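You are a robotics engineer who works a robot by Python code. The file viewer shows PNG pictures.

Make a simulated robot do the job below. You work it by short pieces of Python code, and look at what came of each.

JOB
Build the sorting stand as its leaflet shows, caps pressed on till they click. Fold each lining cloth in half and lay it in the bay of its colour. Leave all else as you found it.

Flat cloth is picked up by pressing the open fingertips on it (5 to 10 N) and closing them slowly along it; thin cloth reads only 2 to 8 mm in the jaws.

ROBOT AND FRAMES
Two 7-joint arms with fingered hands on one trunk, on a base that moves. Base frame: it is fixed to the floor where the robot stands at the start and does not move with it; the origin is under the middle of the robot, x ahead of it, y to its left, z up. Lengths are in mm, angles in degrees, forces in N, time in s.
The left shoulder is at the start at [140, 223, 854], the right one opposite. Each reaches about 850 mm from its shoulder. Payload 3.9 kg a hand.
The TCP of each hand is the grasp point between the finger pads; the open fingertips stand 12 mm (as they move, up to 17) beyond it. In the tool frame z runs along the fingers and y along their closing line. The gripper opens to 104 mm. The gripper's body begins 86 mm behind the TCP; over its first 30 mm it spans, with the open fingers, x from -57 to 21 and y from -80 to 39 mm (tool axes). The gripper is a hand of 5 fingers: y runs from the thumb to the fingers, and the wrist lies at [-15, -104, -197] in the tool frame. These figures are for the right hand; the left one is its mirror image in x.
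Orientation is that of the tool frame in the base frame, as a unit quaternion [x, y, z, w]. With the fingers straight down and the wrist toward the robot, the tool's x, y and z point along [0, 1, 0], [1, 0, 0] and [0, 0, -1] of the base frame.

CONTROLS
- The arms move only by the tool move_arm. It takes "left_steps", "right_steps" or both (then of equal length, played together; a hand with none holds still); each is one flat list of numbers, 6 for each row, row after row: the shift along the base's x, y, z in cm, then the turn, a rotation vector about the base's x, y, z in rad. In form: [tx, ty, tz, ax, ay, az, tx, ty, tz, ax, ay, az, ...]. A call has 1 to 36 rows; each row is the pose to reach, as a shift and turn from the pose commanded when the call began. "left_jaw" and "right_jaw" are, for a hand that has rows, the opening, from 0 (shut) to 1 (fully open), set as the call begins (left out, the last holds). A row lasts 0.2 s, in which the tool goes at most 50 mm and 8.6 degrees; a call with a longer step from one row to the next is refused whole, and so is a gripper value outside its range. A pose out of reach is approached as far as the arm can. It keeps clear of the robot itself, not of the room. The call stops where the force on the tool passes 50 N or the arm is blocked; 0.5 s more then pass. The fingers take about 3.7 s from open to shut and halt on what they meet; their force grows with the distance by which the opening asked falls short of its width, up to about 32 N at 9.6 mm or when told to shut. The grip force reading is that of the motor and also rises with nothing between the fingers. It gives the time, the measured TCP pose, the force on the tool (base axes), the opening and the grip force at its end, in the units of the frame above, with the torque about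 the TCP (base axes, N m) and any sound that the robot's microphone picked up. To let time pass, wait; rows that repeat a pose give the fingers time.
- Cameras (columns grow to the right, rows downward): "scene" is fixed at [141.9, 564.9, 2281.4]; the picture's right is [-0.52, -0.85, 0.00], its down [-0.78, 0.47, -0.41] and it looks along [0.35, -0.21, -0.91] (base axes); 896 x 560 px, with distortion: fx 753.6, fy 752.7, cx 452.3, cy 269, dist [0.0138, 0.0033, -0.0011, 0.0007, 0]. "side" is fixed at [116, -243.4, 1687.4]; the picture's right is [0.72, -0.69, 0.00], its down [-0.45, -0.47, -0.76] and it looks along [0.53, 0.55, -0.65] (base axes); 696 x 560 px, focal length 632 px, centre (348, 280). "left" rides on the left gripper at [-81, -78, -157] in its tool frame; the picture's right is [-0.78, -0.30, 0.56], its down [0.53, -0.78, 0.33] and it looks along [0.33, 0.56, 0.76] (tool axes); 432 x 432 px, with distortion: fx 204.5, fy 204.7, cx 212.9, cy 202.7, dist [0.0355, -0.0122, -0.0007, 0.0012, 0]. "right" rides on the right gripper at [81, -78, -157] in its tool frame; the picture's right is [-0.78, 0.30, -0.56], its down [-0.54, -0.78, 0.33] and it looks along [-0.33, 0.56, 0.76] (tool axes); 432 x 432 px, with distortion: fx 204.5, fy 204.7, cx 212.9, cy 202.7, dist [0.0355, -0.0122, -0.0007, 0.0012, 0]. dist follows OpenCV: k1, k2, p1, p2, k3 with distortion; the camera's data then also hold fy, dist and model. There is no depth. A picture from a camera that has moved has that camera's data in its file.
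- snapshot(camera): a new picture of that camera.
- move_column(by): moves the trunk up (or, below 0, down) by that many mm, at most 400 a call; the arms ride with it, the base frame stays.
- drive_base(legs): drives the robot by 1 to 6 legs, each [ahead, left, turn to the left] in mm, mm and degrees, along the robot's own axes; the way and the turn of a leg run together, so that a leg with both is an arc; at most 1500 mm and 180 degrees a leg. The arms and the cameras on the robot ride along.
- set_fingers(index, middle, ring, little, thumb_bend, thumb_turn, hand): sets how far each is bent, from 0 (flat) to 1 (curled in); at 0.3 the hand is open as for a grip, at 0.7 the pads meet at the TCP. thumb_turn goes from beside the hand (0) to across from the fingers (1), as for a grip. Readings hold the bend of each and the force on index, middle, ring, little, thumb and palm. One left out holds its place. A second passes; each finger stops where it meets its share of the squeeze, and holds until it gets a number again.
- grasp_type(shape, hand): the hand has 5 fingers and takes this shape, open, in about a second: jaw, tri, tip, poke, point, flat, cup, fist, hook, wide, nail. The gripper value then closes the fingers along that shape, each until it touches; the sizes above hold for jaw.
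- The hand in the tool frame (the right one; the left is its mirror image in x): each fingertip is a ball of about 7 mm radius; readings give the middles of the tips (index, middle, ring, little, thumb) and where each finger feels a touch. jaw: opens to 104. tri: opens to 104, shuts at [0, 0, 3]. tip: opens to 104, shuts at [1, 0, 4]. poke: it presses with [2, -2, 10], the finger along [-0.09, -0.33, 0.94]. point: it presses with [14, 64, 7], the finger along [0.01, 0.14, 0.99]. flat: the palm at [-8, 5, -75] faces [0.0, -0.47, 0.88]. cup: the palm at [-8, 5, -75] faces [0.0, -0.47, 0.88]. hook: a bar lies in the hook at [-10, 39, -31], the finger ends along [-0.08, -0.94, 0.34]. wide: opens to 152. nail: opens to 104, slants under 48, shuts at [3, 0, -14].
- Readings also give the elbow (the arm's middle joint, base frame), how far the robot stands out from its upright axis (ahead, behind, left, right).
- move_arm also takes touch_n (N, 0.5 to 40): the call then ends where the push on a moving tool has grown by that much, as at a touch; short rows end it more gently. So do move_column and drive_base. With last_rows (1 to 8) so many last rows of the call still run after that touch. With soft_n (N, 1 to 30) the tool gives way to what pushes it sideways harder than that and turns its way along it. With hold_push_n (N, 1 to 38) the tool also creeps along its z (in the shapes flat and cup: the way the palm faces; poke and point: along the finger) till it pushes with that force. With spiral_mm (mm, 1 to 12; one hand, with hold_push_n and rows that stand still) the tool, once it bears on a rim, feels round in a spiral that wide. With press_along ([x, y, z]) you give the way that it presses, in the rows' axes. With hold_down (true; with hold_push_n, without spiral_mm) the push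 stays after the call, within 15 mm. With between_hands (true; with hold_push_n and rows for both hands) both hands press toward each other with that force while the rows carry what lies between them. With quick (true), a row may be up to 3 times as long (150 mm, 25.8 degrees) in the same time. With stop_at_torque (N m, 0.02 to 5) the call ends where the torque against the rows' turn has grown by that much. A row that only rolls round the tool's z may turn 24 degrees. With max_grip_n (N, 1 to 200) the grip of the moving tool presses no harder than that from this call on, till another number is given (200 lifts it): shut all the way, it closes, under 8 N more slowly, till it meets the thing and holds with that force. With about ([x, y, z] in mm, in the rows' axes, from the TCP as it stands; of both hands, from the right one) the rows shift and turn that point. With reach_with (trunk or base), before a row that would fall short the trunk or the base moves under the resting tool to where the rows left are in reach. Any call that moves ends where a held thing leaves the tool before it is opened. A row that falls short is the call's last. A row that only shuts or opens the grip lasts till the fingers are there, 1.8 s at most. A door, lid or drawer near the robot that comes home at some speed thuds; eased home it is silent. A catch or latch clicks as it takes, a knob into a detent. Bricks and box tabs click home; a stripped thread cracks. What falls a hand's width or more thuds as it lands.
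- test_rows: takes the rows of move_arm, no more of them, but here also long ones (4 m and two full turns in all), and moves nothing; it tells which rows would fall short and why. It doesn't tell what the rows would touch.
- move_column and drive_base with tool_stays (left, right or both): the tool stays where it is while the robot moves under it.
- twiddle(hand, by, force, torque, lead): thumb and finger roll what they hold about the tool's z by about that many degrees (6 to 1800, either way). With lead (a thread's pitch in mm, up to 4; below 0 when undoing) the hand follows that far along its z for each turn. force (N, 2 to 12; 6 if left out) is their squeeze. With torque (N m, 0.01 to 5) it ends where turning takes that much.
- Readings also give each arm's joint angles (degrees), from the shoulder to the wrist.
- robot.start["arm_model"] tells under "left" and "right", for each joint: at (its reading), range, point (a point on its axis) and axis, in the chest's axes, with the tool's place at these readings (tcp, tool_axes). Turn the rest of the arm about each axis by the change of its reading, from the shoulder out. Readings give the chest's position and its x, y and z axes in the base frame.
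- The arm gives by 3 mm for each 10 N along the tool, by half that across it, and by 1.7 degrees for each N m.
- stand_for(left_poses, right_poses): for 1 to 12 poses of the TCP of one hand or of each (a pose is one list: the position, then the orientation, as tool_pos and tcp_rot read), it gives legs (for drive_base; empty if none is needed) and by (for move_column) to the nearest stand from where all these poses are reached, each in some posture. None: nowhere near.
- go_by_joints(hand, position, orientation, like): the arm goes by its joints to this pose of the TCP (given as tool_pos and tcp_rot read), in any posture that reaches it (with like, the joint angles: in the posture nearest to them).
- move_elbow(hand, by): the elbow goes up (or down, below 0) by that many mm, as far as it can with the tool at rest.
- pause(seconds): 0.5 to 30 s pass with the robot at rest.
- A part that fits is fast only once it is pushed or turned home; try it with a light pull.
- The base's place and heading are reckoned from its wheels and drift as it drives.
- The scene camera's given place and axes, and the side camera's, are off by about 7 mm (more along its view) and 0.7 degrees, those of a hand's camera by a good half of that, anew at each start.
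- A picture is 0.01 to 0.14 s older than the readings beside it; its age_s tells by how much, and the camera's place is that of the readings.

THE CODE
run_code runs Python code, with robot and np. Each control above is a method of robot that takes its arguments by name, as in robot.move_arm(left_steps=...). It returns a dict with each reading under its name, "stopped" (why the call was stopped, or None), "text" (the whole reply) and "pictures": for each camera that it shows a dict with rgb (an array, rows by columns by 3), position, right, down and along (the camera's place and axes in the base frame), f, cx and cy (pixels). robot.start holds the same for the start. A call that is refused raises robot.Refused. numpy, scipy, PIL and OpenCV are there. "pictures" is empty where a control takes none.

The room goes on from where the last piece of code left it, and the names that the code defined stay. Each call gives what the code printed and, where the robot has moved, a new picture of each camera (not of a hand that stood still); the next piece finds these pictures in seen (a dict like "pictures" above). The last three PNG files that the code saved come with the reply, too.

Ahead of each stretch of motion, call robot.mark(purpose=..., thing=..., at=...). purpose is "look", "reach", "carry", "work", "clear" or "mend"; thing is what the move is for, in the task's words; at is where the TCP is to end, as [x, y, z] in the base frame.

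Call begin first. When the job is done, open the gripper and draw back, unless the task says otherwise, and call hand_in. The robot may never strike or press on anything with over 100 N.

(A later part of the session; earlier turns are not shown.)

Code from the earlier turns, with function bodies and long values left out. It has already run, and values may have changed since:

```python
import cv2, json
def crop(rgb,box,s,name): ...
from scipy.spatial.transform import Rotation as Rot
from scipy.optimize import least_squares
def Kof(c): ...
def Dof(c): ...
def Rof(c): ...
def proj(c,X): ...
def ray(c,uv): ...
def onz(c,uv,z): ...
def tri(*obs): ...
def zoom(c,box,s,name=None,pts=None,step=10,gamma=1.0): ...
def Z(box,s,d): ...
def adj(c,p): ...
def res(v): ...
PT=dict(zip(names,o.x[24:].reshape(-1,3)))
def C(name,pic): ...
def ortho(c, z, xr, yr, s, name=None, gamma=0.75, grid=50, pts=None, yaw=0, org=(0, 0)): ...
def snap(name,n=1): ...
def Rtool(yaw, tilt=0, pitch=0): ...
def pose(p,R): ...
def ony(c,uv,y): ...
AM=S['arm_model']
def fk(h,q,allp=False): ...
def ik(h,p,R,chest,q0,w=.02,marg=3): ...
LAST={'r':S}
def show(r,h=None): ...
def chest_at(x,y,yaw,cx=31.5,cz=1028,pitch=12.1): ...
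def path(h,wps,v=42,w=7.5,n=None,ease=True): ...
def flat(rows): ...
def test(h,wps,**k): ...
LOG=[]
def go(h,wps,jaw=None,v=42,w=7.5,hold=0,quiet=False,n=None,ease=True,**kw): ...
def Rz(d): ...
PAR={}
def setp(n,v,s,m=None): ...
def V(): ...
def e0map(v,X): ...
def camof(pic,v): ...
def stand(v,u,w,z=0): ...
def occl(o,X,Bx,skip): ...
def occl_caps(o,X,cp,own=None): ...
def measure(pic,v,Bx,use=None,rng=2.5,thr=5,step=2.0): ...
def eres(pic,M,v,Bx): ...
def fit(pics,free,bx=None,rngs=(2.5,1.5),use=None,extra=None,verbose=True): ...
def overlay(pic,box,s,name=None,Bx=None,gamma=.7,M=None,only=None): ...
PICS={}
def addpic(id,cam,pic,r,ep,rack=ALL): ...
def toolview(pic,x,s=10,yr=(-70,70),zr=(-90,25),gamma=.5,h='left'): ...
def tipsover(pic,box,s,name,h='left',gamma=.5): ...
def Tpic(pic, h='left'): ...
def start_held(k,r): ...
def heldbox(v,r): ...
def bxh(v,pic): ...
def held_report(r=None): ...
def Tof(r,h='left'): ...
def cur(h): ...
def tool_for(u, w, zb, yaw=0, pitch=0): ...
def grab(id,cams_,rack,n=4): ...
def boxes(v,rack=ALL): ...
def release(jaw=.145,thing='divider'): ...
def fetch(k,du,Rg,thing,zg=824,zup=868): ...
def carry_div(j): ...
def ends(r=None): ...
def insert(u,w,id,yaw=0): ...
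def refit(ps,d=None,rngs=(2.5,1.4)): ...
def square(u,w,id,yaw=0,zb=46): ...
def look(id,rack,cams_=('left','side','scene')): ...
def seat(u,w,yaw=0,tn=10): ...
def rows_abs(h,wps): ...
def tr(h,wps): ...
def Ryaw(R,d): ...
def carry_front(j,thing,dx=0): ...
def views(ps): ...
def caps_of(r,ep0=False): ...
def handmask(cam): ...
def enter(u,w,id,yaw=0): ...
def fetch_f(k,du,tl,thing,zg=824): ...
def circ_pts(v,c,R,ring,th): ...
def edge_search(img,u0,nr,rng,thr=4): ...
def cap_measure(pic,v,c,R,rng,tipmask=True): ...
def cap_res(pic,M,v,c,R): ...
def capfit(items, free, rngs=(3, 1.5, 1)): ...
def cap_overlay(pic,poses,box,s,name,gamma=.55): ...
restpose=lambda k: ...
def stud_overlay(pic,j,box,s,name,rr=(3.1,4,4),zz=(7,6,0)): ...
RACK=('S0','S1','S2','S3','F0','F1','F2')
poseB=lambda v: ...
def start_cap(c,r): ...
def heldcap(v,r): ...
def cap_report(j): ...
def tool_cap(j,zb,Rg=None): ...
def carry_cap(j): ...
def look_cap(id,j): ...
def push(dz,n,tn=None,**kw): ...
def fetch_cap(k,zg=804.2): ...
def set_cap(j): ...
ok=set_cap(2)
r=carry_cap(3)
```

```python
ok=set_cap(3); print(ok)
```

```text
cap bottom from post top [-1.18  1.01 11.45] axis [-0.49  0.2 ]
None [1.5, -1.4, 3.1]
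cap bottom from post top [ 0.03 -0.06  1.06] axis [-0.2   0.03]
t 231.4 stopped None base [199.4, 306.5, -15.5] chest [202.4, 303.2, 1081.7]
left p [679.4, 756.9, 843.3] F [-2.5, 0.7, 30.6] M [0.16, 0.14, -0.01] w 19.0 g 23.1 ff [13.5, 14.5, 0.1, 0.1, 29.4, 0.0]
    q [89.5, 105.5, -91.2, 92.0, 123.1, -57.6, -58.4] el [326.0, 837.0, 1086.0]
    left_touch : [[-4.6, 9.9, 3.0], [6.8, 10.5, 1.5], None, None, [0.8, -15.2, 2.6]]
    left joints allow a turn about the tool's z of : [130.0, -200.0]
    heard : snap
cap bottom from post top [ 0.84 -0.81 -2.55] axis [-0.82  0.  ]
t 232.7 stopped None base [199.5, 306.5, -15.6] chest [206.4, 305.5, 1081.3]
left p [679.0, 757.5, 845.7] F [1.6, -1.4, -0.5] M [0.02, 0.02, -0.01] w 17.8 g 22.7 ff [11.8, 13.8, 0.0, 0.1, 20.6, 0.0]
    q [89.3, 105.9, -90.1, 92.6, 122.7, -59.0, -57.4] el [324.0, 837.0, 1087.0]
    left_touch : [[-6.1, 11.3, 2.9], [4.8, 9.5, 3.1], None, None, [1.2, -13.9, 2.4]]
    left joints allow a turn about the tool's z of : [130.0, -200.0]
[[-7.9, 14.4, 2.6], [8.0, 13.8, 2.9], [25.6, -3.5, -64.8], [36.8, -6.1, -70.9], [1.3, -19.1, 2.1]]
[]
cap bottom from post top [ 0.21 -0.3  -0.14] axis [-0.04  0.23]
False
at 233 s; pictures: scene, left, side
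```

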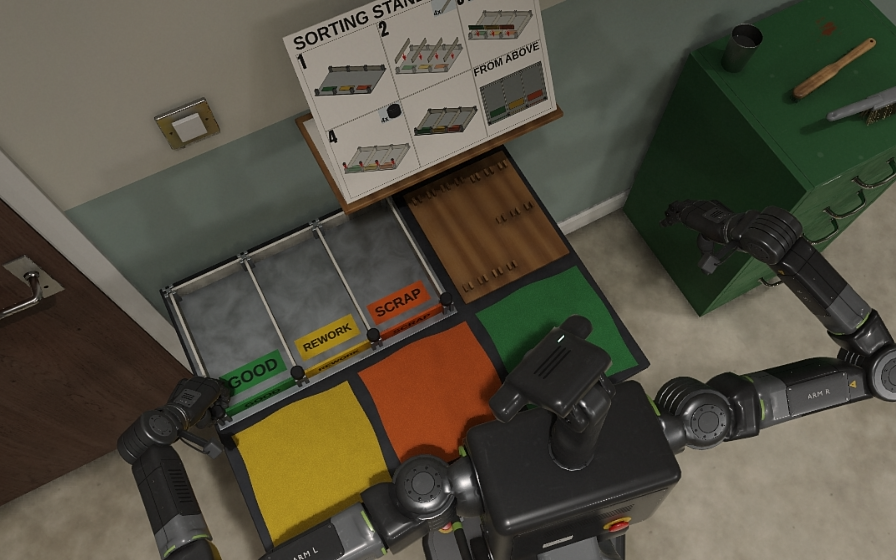

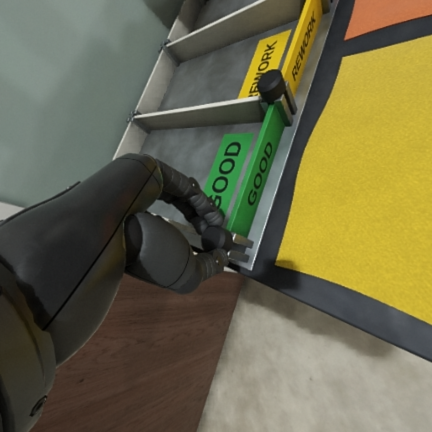

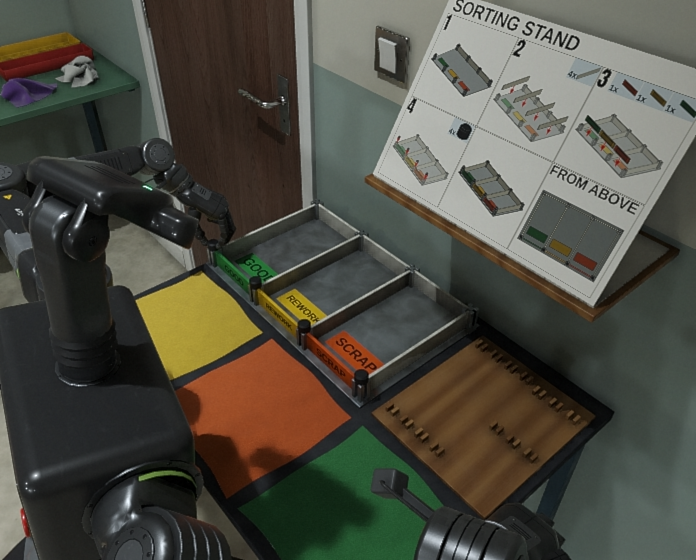

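```python
r=push(-1.8,1); cap_report(3)
print(r['chest position'],r['chest axes'])
ps=grab('K',['scene','side'],RACK)
im=ortho(camof(PICS['sc1'],V()),784,(320,700),(-80,830),1.6,'a.png')
# cloth outlines from the first scene pictures
def cloth_mask(rgb,col):
    hsv=cv2.cvtColor(np.clip(rgb,0,255).astype(np.uint8),cv2.COLOR_RGB2HSV).astype(int); H,S_,V_=hsv[...,0],hsv[...,1],hsv[...,2]
    rng={'y':(19,34),'o':(3,16),'g':(50,80)}[col]; return (H>=rng[0])&(H<=rng[1])&(S_>(130 if col!='g' else 80))&(V_>25)
v=V()
for k in ['yBR','yFR','oBL','oBR','oFL','oFR','gBL','gBR','gFL']: print(k,e0map(v,PT[k]))
print('yBL',onz(camof(PICS['sc1'],v),(231,435.5),784),'yFL',onz(camof(PICS['sc1'],v),(277,558),784),'gFR',onz(camof(PICS['sc1'],v),(636,365),784))
```

```text
t 233.1 stopped None base [199.5, 306.5, -15.6] chest [206.9, 305.7, 1081.3]
left p [678.8, 757.8, 846.2] F [1.9, -2.5, -4.5] M [-0.01, 0.02, -0.02] w 17.3 g 22.8 ff [12.2, 14.0, 0.0, 0.0, 19.9, 0.0]
    q [89.3, 105.9, -90.0, 92.5, 122.7, -59.2, -57.3] el [323.0, 837.0, 1087.0]
    left_touch : [[-6.3, 10.7, 4.6], [6.2, 10.1, 2.5], None, None, [0.9, -13.8, 2.4]]
    left joints allow a turn about the tool's z of : [130.0, -200.0]
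[[-7.9, 14.2, 3.5], [6.6, 15.1, 3.4], [25.6, -3.5, -64.8], [36.8, -6.1, -70.9], [1.2, -17.7, 1.6]]
[]
cap bottom from post top [-0.04 -0.02  0.36] axis [0.06 0.28]
[206.9, 305.7, 1081.3] [[0.9547, -0.266, -0.1336], [0.2683, 0.9633, -0.0008], [0.1289, -0.0351, 0.991]]
yBR [619.4  515.86 784.13]
yFR [367.29 540.42 785.29]
oBL [621.84 491.44 784.65]
oBR [600.26 242.19 784.12]
oFL [369.95 515.26 784.06]
oFR [349.12 266.88 784.33]
gBL [603.07 216.45 784.06]
gBR [582.17 -33.14 782.5 ]
gFL [351.86 240.73 783.8 ]
yBL [641.26 763.46 784.  ] yFL [389.58 788.36 784.  ] gFR [331.05  -4.77 784.  ]
at 233 s; pictures: scene, side, a.png
```

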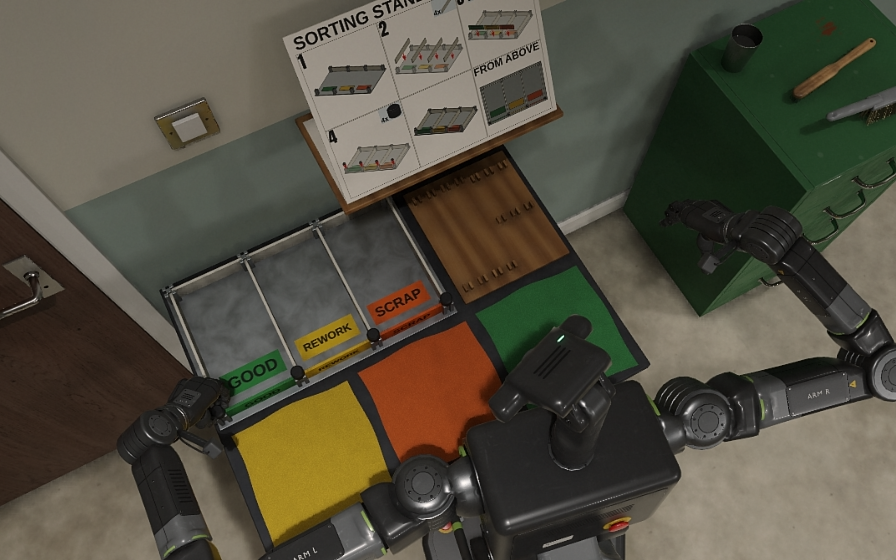

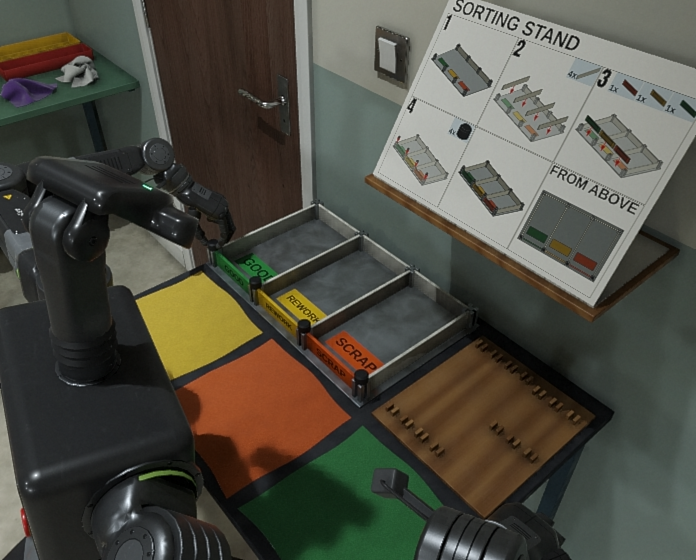

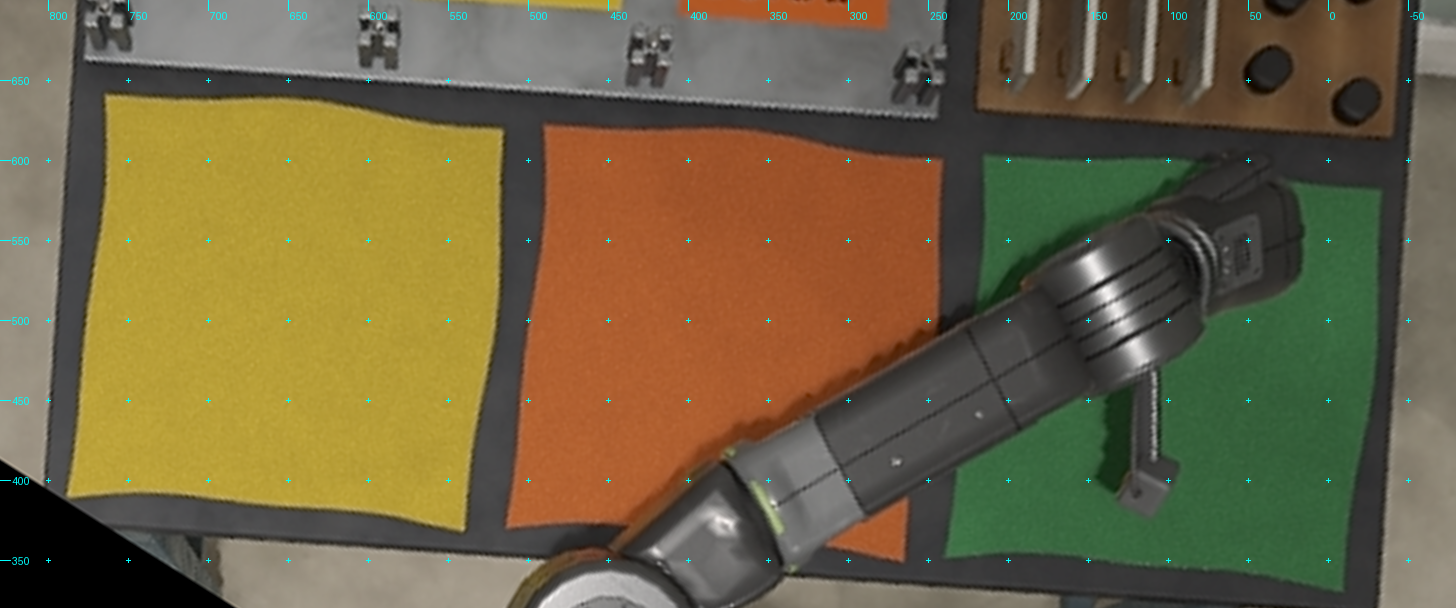

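```python
import inspect
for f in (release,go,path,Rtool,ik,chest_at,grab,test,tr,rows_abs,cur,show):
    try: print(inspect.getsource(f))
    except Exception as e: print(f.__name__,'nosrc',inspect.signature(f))
print(LAST['r']['text'])
```

```text
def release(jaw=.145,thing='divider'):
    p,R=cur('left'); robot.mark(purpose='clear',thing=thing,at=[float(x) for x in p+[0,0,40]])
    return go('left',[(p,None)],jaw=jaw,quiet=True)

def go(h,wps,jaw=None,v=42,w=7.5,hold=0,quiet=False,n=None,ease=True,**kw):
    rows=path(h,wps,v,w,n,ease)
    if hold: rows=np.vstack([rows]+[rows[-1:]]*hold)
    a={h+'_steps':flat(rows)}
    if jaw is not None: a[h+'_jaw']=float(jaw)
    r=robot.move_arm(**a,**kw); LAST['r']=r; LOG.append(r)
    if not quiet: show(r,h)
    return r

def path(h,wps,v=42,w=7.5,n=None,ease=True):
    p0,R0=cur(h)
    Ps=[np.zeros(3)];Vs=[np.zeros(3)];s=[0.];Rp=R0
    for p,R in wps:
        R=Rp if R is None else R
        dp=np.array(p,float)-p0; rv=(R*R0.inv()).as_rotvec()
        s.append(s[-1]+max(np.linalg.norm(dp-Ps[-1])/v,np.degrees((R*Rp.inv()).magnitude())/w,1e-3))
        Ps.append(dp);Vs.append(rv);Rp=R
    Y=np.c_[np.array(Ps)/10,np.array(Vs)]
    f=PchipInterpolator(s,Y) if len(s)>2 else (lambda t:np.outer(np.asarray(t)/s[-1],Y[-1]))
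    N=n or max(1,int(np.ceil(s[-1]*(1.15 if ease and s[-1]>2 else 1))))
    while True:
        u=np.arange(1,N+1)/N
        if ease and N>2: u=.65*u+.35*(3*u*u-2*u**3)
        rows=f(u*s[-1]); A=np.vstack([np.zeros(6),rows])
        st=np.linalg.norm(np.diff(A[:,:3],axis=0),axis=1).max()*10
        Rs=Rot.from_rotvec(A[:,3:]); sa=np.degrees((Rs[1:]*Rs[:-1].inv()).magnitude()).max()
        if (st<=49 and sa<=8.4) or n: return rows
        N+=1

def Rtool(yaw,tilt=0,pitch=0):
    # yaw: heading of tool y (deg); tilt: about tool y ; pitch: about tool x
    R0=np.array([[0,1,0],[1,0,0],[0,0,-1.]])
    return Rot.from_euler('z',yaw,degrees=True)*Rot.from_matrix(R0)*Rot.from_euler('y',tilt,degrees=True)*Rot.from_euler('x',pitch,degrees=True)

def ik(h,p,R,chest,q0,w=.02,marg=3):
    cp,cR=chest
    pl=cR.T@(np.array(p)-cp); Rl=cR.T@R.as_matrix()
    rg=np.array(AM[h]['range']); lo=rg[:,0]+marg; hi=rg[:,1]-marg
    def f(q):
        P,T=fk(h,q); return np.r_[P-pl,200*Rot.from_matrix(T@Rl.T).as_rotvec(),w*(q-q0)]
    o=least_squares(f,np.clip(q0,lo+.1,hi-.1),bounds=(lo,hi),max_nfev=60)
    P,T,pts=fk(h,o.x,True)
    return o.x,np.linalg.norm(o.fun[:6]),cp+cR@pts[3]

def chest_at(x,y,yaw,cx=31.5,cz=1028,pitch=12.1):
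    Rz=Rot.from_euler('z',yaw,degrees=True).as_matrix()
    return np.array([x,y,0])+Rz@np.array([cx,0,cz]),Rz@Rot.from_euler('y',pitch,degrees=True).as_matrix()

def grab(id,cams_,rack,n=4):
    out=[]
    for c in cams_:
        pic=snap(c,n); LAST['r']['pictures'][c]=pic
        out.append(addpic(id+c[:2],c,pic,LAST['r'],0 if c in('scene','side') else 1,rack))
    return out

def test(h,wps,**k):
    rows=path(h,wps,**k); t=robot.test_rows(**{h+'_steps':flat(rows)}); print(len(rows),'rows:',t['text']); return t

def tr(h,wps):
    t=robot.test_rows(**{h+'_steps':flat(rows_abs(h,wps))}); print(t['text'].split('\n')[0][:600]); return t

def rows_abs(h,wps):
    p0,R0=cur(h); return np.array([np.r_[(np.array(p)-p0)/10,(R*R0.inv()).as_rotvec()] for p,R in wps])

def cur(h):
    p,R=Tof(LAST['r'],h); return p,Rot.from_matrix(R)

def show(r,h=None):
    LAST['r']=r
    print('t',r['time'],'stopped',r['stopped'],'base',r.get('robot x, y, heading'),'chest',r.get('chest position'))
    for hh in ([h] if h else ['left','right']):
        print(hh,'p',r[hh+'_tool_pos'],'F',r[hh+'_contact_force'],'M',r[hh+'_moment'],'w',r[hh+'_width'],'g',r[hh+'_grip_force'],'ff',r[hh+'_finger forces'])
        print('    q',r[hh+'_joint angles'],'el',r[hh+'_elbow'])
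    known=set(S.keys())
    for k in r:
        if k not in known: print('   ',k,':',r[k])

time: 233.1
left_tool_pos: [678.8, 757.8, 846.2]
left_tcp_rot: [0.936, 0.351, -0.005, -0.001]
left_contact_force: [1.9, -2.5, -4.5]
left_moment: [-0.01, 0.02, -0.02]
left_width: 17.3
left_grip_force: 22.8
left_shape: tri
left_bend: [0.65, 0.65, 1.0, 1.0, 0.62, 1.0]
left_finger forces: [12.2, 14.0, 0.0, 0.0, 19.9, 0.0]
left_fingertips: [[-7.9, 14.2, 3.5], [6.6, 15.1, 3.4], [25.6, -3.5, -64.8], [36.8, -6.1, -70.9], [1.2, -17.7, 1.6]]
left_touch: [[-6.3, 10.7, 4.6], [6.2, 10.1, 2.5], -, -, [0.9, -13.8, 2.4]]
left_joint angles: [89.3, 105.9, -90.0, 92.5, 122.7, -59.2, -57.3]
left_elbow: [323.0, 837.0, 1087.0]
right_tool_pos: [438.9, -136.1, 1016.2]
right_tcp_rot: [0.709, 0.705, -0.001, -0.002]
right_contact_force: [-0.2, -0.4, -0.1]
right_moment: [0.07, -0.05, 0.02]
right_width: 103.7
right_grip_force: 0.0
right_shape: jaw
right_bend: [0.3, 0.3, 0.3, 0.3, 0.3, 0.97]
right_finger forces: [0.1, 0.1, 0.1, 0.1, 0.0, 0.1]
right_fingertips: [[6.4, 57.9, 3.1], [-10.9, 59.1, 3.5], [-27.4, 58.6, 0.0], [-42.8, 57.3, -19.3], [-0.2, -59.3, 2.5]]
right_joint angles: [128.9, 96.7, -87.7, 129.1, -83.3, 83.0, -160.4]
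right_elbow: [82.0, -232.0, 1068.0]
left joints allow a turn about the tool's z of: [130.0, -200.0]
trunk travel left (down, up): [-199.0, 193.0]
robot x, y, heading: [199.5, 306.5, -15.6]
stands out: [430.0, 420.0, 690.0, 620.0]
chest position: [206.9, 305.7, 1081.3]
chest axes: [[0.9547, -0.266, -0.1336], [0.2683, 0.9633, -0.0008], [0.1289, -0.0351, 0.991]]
at 233 s; pictures: none, as the robot has not moved
```

```python
release(jaw=.385,thing='cap')
p,R=cur('left')
r=go('left',[(p+[0,0,25],R),(p+[-8,0,70],R)])
pics=grab('Z0',['scene','side','left'],RACK)
from PIL import Image
for c in ['scene','side','left']:
    Image.fromarray(LAST['r']['pictures'][c]['rgb']).save(f'/tmp/{c}.png')
for h in ('left','right'): print(h,AM[h]['range'])
```

```text
t 236.5 stopped None base [199.4, 306.5, -15.6] chest [205.9, 305.6, 1081.4]
left p [670.3, 758.4, 918.0] F [0.2, -0.4, -0.2] M [0.05, 0.03, -0.01] w 40.2 g 0.0 ff [0.0, 0.0, 0.0, 0.1, 0.0, 0.1]
    q [90.4, 107.6, -78.3, 93.8, 120.2, -70.2, -50.4] el [313.0, 837.0, 1091.0]
    left joints allow a turn about the tool's z of : [70.0, -130.0]
Traceback (most recent call last):
  File "code69", line 7, in <module>
    Image.fromarray(LAST['r']['pictures'][c]['rgb']).save(f'/tmp/{c}.png')
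    ~~~~~~~~~~~~~~~^^^^^^^^^^^^^^^^^^^^^^^^^^^^^^^^^
TypeError: Cannot handle this data type: (1, 1, 3), <f8
at 237 s; pictures: scene, left, side
```

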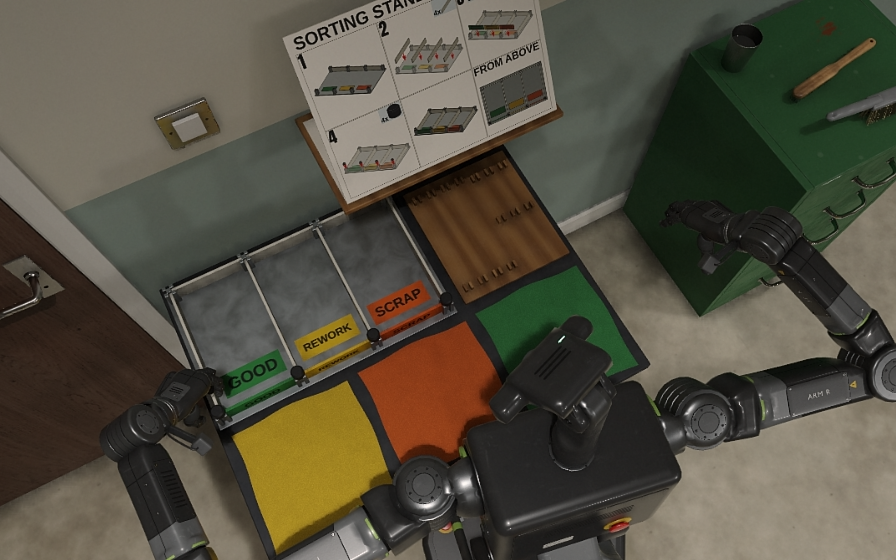

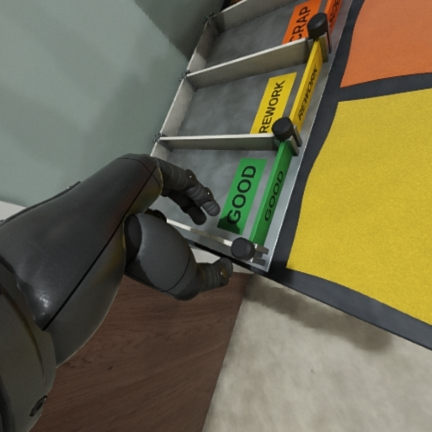

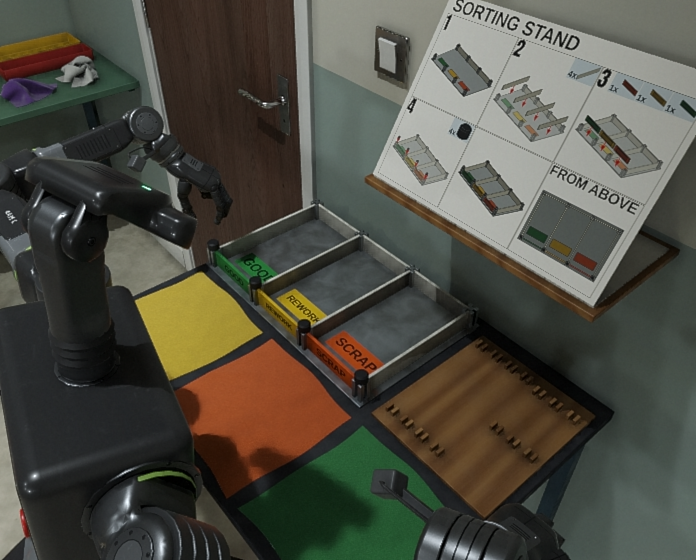

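```python
for h in ('left','right'): print(h,AM[h]['range'], AM[h]['at'])
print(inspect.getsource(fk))
P_,T_,pts=fk('left',np.array(LAST['r']['left_joint angles']),True)
print(np.round(pts)); print(np.linalg.norm(np.diff(np.array(pts),axis=0),axis=1))
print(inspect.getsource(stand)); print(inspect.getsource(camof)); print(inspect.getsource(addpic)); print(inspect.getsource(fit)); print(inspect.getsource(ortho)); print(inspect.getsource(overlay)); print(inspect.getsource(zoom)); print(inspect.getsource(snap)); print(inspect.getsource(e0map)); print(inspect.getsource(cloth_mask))
print({k:v for k,v in PAR.items() if not k.startswith('n_')})
```

```text
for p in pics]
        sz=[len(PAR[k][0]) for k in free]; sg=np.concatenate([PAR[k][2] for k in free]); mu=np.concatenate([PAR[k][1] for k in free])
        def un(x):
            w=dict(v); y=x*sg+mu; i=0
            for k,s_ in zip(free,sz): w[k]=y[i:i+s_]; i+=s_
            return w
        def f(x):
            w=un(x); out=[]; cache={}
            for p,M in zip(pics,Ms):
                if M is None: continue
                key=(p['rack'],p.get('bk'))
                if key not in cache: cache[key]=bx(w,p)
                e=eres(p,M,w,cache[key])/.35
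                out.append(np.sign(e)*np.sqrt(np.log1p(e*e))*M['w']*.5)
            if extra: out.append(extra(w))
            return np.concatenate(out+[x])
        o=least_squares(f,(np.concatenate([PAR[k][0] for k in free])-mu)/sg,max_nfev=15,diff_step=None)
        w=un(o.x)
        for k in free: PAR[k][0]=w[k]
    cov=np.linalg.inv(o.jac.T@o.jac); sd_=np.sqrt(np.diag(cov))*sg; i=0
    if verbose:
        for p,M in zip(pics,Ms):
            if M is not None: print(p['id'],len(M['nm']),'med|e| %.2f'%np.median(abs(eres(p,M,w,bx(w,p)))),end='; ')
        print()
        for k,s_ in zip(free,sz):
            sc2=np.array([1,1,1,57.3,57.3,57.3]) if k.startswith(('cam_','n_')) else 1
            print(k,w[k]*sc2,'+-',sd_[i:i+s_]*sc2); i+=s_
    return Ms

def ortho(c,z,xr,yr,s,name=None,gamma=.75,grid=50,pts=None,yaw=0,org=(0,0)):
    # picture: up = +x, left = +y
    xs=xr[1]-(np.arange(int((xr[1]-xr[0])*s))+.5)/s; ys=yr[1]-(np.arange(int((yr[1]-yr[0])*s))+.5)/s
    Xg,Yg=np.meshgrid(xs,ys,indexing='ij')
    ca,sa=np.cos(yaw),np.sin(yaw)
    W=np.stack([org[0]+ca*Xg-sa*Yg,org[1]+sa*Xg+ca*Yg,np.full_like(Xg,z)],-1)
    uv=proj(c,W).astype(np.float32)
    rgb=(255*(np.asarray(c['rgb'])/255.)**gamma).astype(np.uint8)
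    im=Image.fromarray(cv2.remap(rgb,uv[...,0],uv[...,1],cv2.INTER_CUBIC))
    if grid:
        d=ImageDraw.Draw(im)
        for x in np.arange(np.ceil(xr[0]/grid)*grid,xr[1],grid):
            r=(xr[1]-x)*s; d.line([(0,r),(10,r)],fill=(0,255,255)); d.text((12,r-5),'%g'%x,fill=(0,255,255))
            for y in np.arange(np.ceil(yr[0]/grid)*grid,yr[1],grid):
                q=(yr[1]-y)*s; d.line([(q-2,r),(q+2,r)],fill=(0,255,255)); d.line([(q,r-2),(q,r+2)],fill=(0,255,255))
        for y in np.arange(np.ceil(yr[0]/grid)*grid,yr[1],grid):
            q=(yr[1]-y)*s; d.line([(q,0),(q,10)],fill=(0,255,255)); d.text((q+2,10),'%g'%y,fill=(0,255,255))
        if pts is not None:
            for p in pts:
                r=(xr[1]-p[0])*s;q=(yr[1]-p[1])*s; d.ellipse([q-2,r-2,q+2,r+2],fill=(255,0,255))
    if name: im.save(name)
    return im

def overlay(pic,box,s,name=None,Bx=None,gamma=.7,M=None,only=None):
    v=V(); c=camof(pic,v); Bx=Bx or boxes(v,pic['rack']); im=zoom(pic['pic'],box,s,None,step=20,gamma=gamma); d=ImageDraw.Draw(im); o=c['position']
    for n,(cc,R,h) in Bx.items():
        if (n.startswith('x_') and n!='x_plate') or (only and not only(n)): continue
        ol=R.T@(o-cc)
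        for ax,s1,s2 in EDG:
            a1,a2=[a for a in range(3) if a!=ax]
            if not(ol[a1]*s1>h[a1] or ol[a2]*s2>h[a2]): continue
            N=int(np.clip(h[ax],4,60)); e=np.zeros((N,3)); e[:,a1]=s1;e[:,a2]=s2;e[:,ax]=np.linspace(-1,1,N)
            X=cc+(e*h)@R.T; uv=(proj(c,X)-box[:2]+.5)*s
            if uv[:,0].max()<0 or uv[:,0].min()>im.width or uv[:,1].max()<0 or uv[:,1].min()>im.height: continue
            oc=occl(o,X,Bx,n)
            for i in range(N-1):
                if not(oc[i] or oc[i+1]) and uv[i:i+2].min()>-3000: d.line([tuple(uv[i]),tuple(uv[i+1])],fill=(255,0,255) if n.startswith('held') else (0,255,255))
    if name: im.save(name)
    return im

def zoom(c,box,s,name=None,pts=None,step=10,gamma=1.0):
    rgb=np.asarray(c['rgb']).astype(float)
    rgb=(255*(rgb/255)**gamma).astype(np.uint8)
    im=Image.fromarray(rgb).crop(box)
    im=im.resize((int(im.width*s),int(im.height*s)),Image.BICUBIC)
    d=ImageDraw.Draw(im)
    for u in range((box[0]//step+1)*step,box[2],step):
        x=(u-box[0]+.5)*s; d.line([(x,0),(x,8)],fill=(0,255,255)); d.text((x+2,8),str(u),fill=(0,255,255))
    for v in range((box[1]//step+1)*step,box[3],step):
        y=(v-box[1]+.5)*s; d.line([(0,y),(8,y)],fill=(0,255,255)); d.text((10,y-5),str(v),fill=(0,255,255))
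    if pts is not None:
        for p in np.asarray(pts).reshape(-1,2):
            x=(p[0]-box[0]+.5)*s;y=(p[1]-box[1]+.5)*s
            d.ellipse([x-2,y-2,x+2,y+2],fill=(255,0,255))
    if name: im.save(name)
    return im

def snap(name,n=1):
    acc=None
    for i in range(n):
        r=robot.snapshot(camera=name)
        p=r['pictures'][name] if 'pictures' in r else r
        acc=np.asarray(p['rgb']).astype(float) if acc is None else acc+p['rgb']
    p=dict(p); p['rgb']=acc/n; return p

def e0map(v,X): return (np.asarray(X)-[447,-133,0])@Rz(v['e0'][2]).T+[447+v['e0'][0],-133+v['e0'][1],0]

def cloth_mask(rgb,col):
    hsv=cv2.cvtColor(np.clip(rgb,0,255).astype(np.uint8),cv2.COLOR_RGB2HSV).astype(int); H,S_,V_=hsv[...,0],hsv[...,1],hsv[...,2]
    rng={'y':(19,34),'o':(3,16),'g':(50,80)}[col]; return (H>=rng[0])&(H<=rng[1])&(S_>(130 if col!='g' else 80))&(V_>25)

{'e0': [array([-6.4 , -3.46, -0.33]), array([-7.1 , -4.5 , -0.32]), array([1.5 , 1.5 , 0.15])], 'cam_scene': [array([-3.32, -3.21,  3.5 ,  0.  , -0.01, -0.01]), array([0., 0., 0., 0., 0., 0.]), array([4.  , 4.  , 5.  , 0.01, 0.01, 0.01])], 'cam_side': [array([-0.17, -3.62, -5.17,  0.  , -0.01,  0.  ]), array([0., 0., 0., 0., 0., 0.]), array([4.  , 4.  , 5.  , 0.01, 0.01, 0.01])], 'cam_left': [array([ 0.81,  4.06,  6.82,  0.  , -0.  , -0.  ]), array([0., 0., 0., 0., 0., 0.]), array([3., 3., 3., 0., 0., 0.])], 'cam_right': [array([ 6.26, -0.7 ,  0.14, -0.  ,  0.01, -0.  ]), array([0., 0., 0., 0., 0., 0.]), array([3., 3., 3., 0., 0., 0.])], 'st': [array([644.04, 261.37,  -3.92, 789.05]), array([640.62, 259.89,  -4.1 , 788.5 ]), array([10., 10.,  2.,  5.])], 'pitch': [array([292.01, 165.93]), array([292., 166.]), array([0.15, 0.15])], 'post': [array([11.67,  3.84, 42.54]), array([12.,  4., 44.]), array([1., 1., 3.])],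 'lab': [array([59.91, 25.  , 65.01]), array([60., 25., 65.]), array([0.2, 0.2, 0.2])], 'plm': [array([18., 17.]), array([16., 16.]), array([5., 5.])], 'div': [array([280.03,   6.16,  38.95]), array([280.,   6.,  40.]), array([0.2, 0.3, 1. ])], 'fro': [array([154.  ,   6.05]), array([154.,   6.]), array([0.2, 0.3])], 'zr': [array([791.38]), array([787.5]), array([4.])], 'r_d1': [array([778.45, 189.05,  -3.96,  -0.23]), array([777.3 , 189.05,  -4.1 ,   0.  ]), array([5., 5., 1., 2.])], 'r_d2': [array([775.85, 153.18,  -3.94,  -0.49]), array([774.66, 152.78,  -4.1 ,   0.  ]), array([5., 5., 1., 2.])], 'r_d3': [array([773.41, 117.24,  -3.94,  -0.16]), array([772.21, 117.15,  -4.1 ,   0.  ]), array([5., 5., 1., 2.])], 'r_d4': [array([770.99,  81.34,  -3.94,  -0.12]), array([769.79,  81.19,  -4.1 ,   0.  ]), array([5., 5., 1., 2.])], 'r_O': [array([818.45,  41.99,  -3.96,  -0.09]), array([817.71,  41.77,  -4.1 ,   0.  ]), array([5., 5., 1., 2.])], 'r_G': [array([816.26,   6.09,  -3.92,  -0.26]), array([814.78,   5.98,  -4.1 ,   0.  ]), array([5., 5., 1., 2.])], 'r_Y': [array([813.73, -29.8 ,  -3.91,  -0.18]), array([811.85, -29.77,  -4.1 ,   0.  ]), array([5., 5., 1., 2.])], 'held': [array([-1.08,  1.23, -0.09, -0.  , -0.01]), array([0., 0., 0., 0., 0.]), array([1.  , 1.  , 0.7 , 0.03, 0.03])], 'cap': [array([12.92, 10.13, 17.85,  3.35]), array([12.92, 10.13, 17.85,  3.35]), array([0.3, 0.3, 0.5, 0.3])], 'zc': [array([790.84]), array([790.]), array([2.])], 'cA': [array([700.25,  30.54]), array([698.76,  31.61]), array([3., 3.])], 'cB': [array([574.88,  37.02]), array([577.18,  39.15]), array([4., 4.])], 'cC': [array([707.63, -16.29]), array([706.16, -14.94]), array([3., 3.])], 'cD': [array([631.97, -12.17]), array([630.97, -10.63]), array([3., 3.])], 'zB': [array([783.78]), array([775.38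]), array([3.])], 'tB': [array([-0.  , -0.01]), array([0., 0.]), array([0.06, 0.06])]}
at 237 s; pictures: none, as the robot has not moved
```

```python
for h in ('left','right'): print(h,AM[h]['range'], AM[h]['at'])
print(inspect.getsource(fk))
P_,T_,pts=fk('left',np.array(LAST['r']['left_joint angles']),True)
print(np.round(pts)); print(np.linalg.norm(np.diff(np.array(pts),axis=0),axis=1))
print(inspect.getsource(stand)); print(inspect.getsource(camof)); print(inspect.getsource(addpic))
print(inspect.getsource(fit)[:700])
```

```text
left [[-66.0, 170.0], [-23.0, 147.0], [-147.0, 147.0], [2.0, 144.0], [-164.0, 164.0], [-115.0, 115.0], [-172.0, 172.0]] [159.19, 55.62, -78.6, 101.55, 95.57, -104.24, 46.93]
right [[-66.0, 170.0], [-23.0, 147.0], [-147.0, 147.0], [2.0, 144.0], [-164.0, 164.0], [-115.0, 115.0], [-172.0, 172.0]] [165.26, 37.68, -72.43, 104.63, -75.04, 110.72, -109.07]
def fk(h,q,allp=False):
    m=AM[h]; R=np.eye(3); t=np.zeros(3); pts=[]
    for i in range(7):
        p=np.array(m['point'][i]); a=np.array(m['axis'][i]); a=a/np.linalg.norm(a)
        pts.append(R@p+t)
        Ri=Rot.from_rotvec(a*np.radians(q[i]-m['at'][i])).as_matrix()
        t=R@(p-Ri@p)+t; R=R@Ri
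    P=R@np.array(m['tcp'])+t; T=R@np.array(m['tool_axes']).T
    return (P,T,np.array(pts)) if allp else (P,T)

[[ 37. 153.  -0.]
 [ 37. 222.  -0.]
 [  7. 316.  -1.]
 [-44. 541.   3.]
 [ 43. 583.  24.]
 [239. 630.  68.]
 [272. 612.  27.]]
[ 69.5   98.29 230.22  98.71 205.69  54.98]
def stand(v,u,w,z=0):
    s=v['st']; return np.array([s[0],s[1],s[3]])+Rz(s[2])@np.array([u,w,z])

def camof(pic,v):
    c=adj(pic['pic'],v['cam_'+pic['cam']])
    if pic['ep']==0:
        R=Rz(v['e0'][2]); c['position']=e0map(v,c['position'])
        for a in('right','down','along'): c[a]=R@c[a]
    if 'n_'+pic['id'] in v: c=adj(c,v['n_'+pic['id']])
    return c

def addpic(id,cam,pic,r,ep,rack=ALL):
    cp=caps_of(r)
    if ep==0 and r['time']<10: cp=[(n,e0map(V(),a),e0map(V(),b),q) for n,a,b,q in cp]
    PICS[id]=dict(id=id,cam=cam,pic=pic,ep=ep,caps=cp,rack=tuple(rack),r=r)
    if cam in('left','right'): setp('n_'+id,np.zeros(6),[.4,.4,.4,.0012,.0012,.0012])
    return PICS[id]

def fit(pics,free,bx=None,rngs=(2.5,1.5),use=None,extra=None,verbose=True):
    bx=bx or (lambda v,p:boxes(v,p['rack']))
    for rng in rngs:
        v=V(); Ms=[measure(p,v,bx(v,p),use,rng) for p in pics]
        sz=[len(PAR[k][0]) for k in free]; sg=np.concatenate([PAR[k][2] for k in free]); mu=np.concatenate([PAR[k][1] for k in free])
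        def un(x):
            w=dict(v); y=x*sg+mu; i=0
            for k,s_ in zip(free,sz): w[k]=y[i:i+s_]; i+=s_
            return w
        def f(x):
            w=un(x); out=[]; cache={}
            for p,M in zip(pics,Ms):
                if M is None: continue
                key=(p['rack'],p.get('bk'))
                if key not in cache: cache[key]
at 237 s; pictures: none, as the robot has not moved
```

```python
S0=robot.start
print(S0['chest position'],S0['chest axes'])
seen_ch=sorted({(round(r['chest position'][2]),round(np.hypot(r['chest position'][0]-r['robot x, y, heading'][0],r['chest position'][1]-r['robot x, y, heading'][1])),round(np.degrees(np.arcsin(-r['chest axes'][0][2] if abs(r['chest axes'][0][2])>0 else 0)),1)) for r in LOG if 'chest position' in r})
print(seen_ch[::3])
import time
def margin(h,q):
    rg=np.array(AM[h]['range']); return np.minimum(q-rg[:,0],rg[:,1]-q)
def ikm(h,p,R,chest,q0,wc=.15):
    # ik that keeps away from limits
    cp,cR=chest; pl=cR.T@(np.array(p)-cp); Rl=cR.T@R.as_matrix()
    rg=np.array(AM[h]['range']); lo=rg[:,0]+1; hi=rg[:,1]-1
    def f(q):
        P,T=fk(h,q); m=np.minimum(q-rg[:,0],rg[:,1]-q)
        return np.r_[P-pl,200*Rot.from_matrix(T@Rl.T).as_rotvec(),wc*np.maximum(0,25-m)*.3,.002*(q-q0)]
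    o=least_squares(f,np.clip(q0,lo+.1,hi-.1),bounds=(lo,hi),max_nfev=40)
    P,T,pts=fk(h,o.x,True)
    return o.x,np.linalg.norm(o.fun[:6]),cp+pts@cR.T
v=V()
qL0=np.array([90,100,-80,90,120,-65,-50.]); qRa=np.array([127,97,-87,129,-83,83,-160.]); qRb=np.array([110,60,-80,100,100,-90,0.])
t=time.time()
for nm,w0,(bx_,by_) in (('SCRAP',83,(210,345)),('REWORK',249,(210,460)),('GOOD',415,(215,470))):
  for tilt in (10,25):
    for (dw,z) in ((65,950),(-35,825)):
        ch=chest_at(bx_,by_,-4)
        pL=stand(v,231,w0+dw); pL[2]=z; pR=stand(v,61,w0+dw); pR[2]=z
        a=ikm('left',pL,Rtool(-94,tilt),ch,qL0); b=ikm('right',pR,Rtool(86,-tilt),ch,qRb); c=ikm('right',pR,Rtool(86,-tilt),ch,qRa)
        print(nm,tilt,dw,z,'L',np.round(a[0]),round(a[1],1),'| Rb',np.round(b[0]),round(b[1],1),np.round(b[2][3]),'| Ra',np.round(c[0]),round(c[1],1))
print(time.time()-t)
```

```text
[107.7, 0.5, 872.1] [[0.8839, -0.0002, -0.4677], [-0.0001, 1.0, -0.0006], [0.4677, 0.0006, 0.8839]]
[(1028, 31, np.float64(12.1)), (1029, 31, np.float64(12.0)), (1030, 29, np.float64(11.9)), (1081, 7, np.float64(7.6)), (1081, 9, np.float64(7.8)), (1082, 6, np.float64(7.6)), (1082, 8, np.float64(7.6)), (1083, 3, np.float64(7.4)), (1083, 7, np.float64(7.6))]
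SCRAP 10 65 950 L [111.  19. -83.  45. 118. -79. -66.] 0.0 | Rb [114.  15. -84.  88. 104. -62. -19.] 0.0 [ 570.   29. 1092.] | Ra [ 126.   18.  -98.  103.  -90.   46. -171.] 53.0
SCRAP 10 -35 825 L [100.  10. -85.  46. 112. -64. -63.] 0.0 | Rb [ 93.  32. -78. 102.  90. -61. -26.] 0.0 [535. -60. 981.] | Ra [ 141.   14. -146.  104. -163.  -16. -101.] 16.5
SCRAP 25 65 950 L [112.  30. -86.  68. 112. -61. -62.] 0.0 | Rb [117.  18. -87. 100.  87. -55. -10.] 0.0 [ 562.   14. 1103.] | Ra [ 145.   12. -120.  107.  -90.   24. -171.] 24.3
SCRAP 25 -35 825 L [ 99.  19. -87.  67.  98. -49. -55.] 0.0 | Rb [ 92.  35. -80. 113.  71. -55. -18.] 0.0 [524. -75. 975.] | Ra [ 143.   15. -144.  113. -124.    2. -148.] 0.0
REWORK 10 65 950 L [112.  22. -83.  41. 120. -82. -73.] 0.0 | Rb [114.   6. -84.  79. 103. -62. -20.] 0.0 [ 580.  195. 1093.] | Ra [ 125.   10.  -97.   95.  -90.   46. -171.] 52.3
REWORK 10 -35 825 L [100.  15. -83.  46. 113. -67. -68.] 0.0 | Rb [ 94.  23. -79.  96.  88. -60. -23.] 0.0 [559.  99. 981.] | Ra [ 138.   11. -137.  107.  -90.    7. -171.] 37.4
REWORK 25 65 950 L [113.  34. -89.  65. 118. -63. -70.] 0.0 | Rb [117.   9. -87.  91.  86. -55. -10.] 0.0 [ 574.  179. 1104.] | Ra [ 140.    6. -115.   98.  -90.   28. -171.] 24.6
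REWORK 25 -35 825 L [ 99.  25. -86.  68. 102. -50. -61.] 0.0 | Rb [ 92.  26. -80. 107.  67. -57. -15.] 0.0 [551.  85. 971.] | Ra [ 141.    7. -141.  107. -117.    3. -149.] 0.0
GOOD 10 65 950 L [ 116.   27. -102.   21.  137.  -94.  -95.] 0.0 | Rb [119. -22. -90.  46. 112. -57. -26.] 6.3 [ 560.  363. 1105.] | Ra [ 123.  -15.  -95.   70.  -90.   45. -171.] 57.2
GOOD 10 -35 825 L [100.  31. -85.  48. 120. -74. -81.] 0.0 | Rb [100.  -2. -88.  75.  88. -54. -17.] 0.0 [ 595.  251. 1012.] | Ra [ 122.   -4. -115.   86.  -90.   27. -171.] 33.7
GOOD 25 65 950 L [106.  44. -72.  55. 113. -79. -86.] 0.0 | Rb [119. -20. -90.  59.  91. -53. -15.] 0.0 [ 563.  351. 1110.] | Ra [ 132.  -18. -107.   72.  -90.   36. -171.] 32.5
GOOD 25 -35 825 L [ 99.  42. -87.  69. 115. -55. -80.] 0.0 | Rb [ 99.  -0. -88.  86.  65. -53.  -5.] 0.0 [ 595.  240. 1003.] | Ra [ 130.   -9. -124.   87.  -91.   19. -171.] 0.7
6.1225035190582275
at 237 s; pictures: none, as the robot has not moved
```

```python
print(LAST['r']['left_fingertips'],LAST['r']['left_width'])
v=V()
im1=ortho(camof(PICS['Z0le'],v),784,(330,680),(480,830),2.6,'/tmp/a.png',gamma=1.0)
im2=ortho(camof(PICS['Z0sc'],v),784,(300,980),(-80,830),1.1,'/tmp/b.png')
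print(list(PICS.keys()))
```

```text
[[-10.0, 26.8, 4.0], [7.7, 26.9, 4.4], [25.2, -6.2, -56.0], [36.6, -7.8, -62.4], [-0.6, -28.1, 3.4]] 40.2
['sc1', 'sd1', 'sd2', 'l0', 'r0', 'l1', 'l2', 'r2', 'ale', 'ble', 'bsi', 'bsc', 'bri', 'cle', 'csi', 'csc', 'dle', 'dsi', 'dsc', 'ele', 'esi', 'esc', 'fle', 'fsi', 'fsc', 'gle', 'gsi', 'gsc', 'hle', 'hsi', 'hsc', 'ile', 'isi', 'isc', 'jle', 'jsi', 'jsc', 'kle', 'ksi', 'ksc', 'lle', 'lsi', 'lsc', 'mle', 'msi', 'msc', 'nle', 'nsi', 'nsc', 'ole', 'osi', 'osc', 'ple', 'qle', 'qsi', 'qsc', 'rle', 'rsi', 'rsc', 'sle', 'ssi', 'ssc', 'tle', 'ule', 'usi', 'usc', 'vle', 'vsi', 'vsc', 'wle', 'wsi', 'wsc', 'xle', 'yle', 'ysi', 'ysc', 'zle', 'zsi', 'zsc', 'Ale', 'Asi', 'Asc', 'Ble', 'Bsi', 'Bri', 'Cle', 'Csi', 'Cri', 'Csc', 'Dle', 'Ele', 'Fle', 'Fsi', 'Fsc', 'Gle', 'Gsi', 'Gsc', 'Hle', 'Hsi', 'Hsc', 'Ile', 'Isi', 'Isc', 'Jle', 'Jsi', 'Jsc', 'Ksc', 'Ksi', 'Z0sc', 'Z0si', 'Z0le']
at 237 s; pictures: a.png, b.png
```

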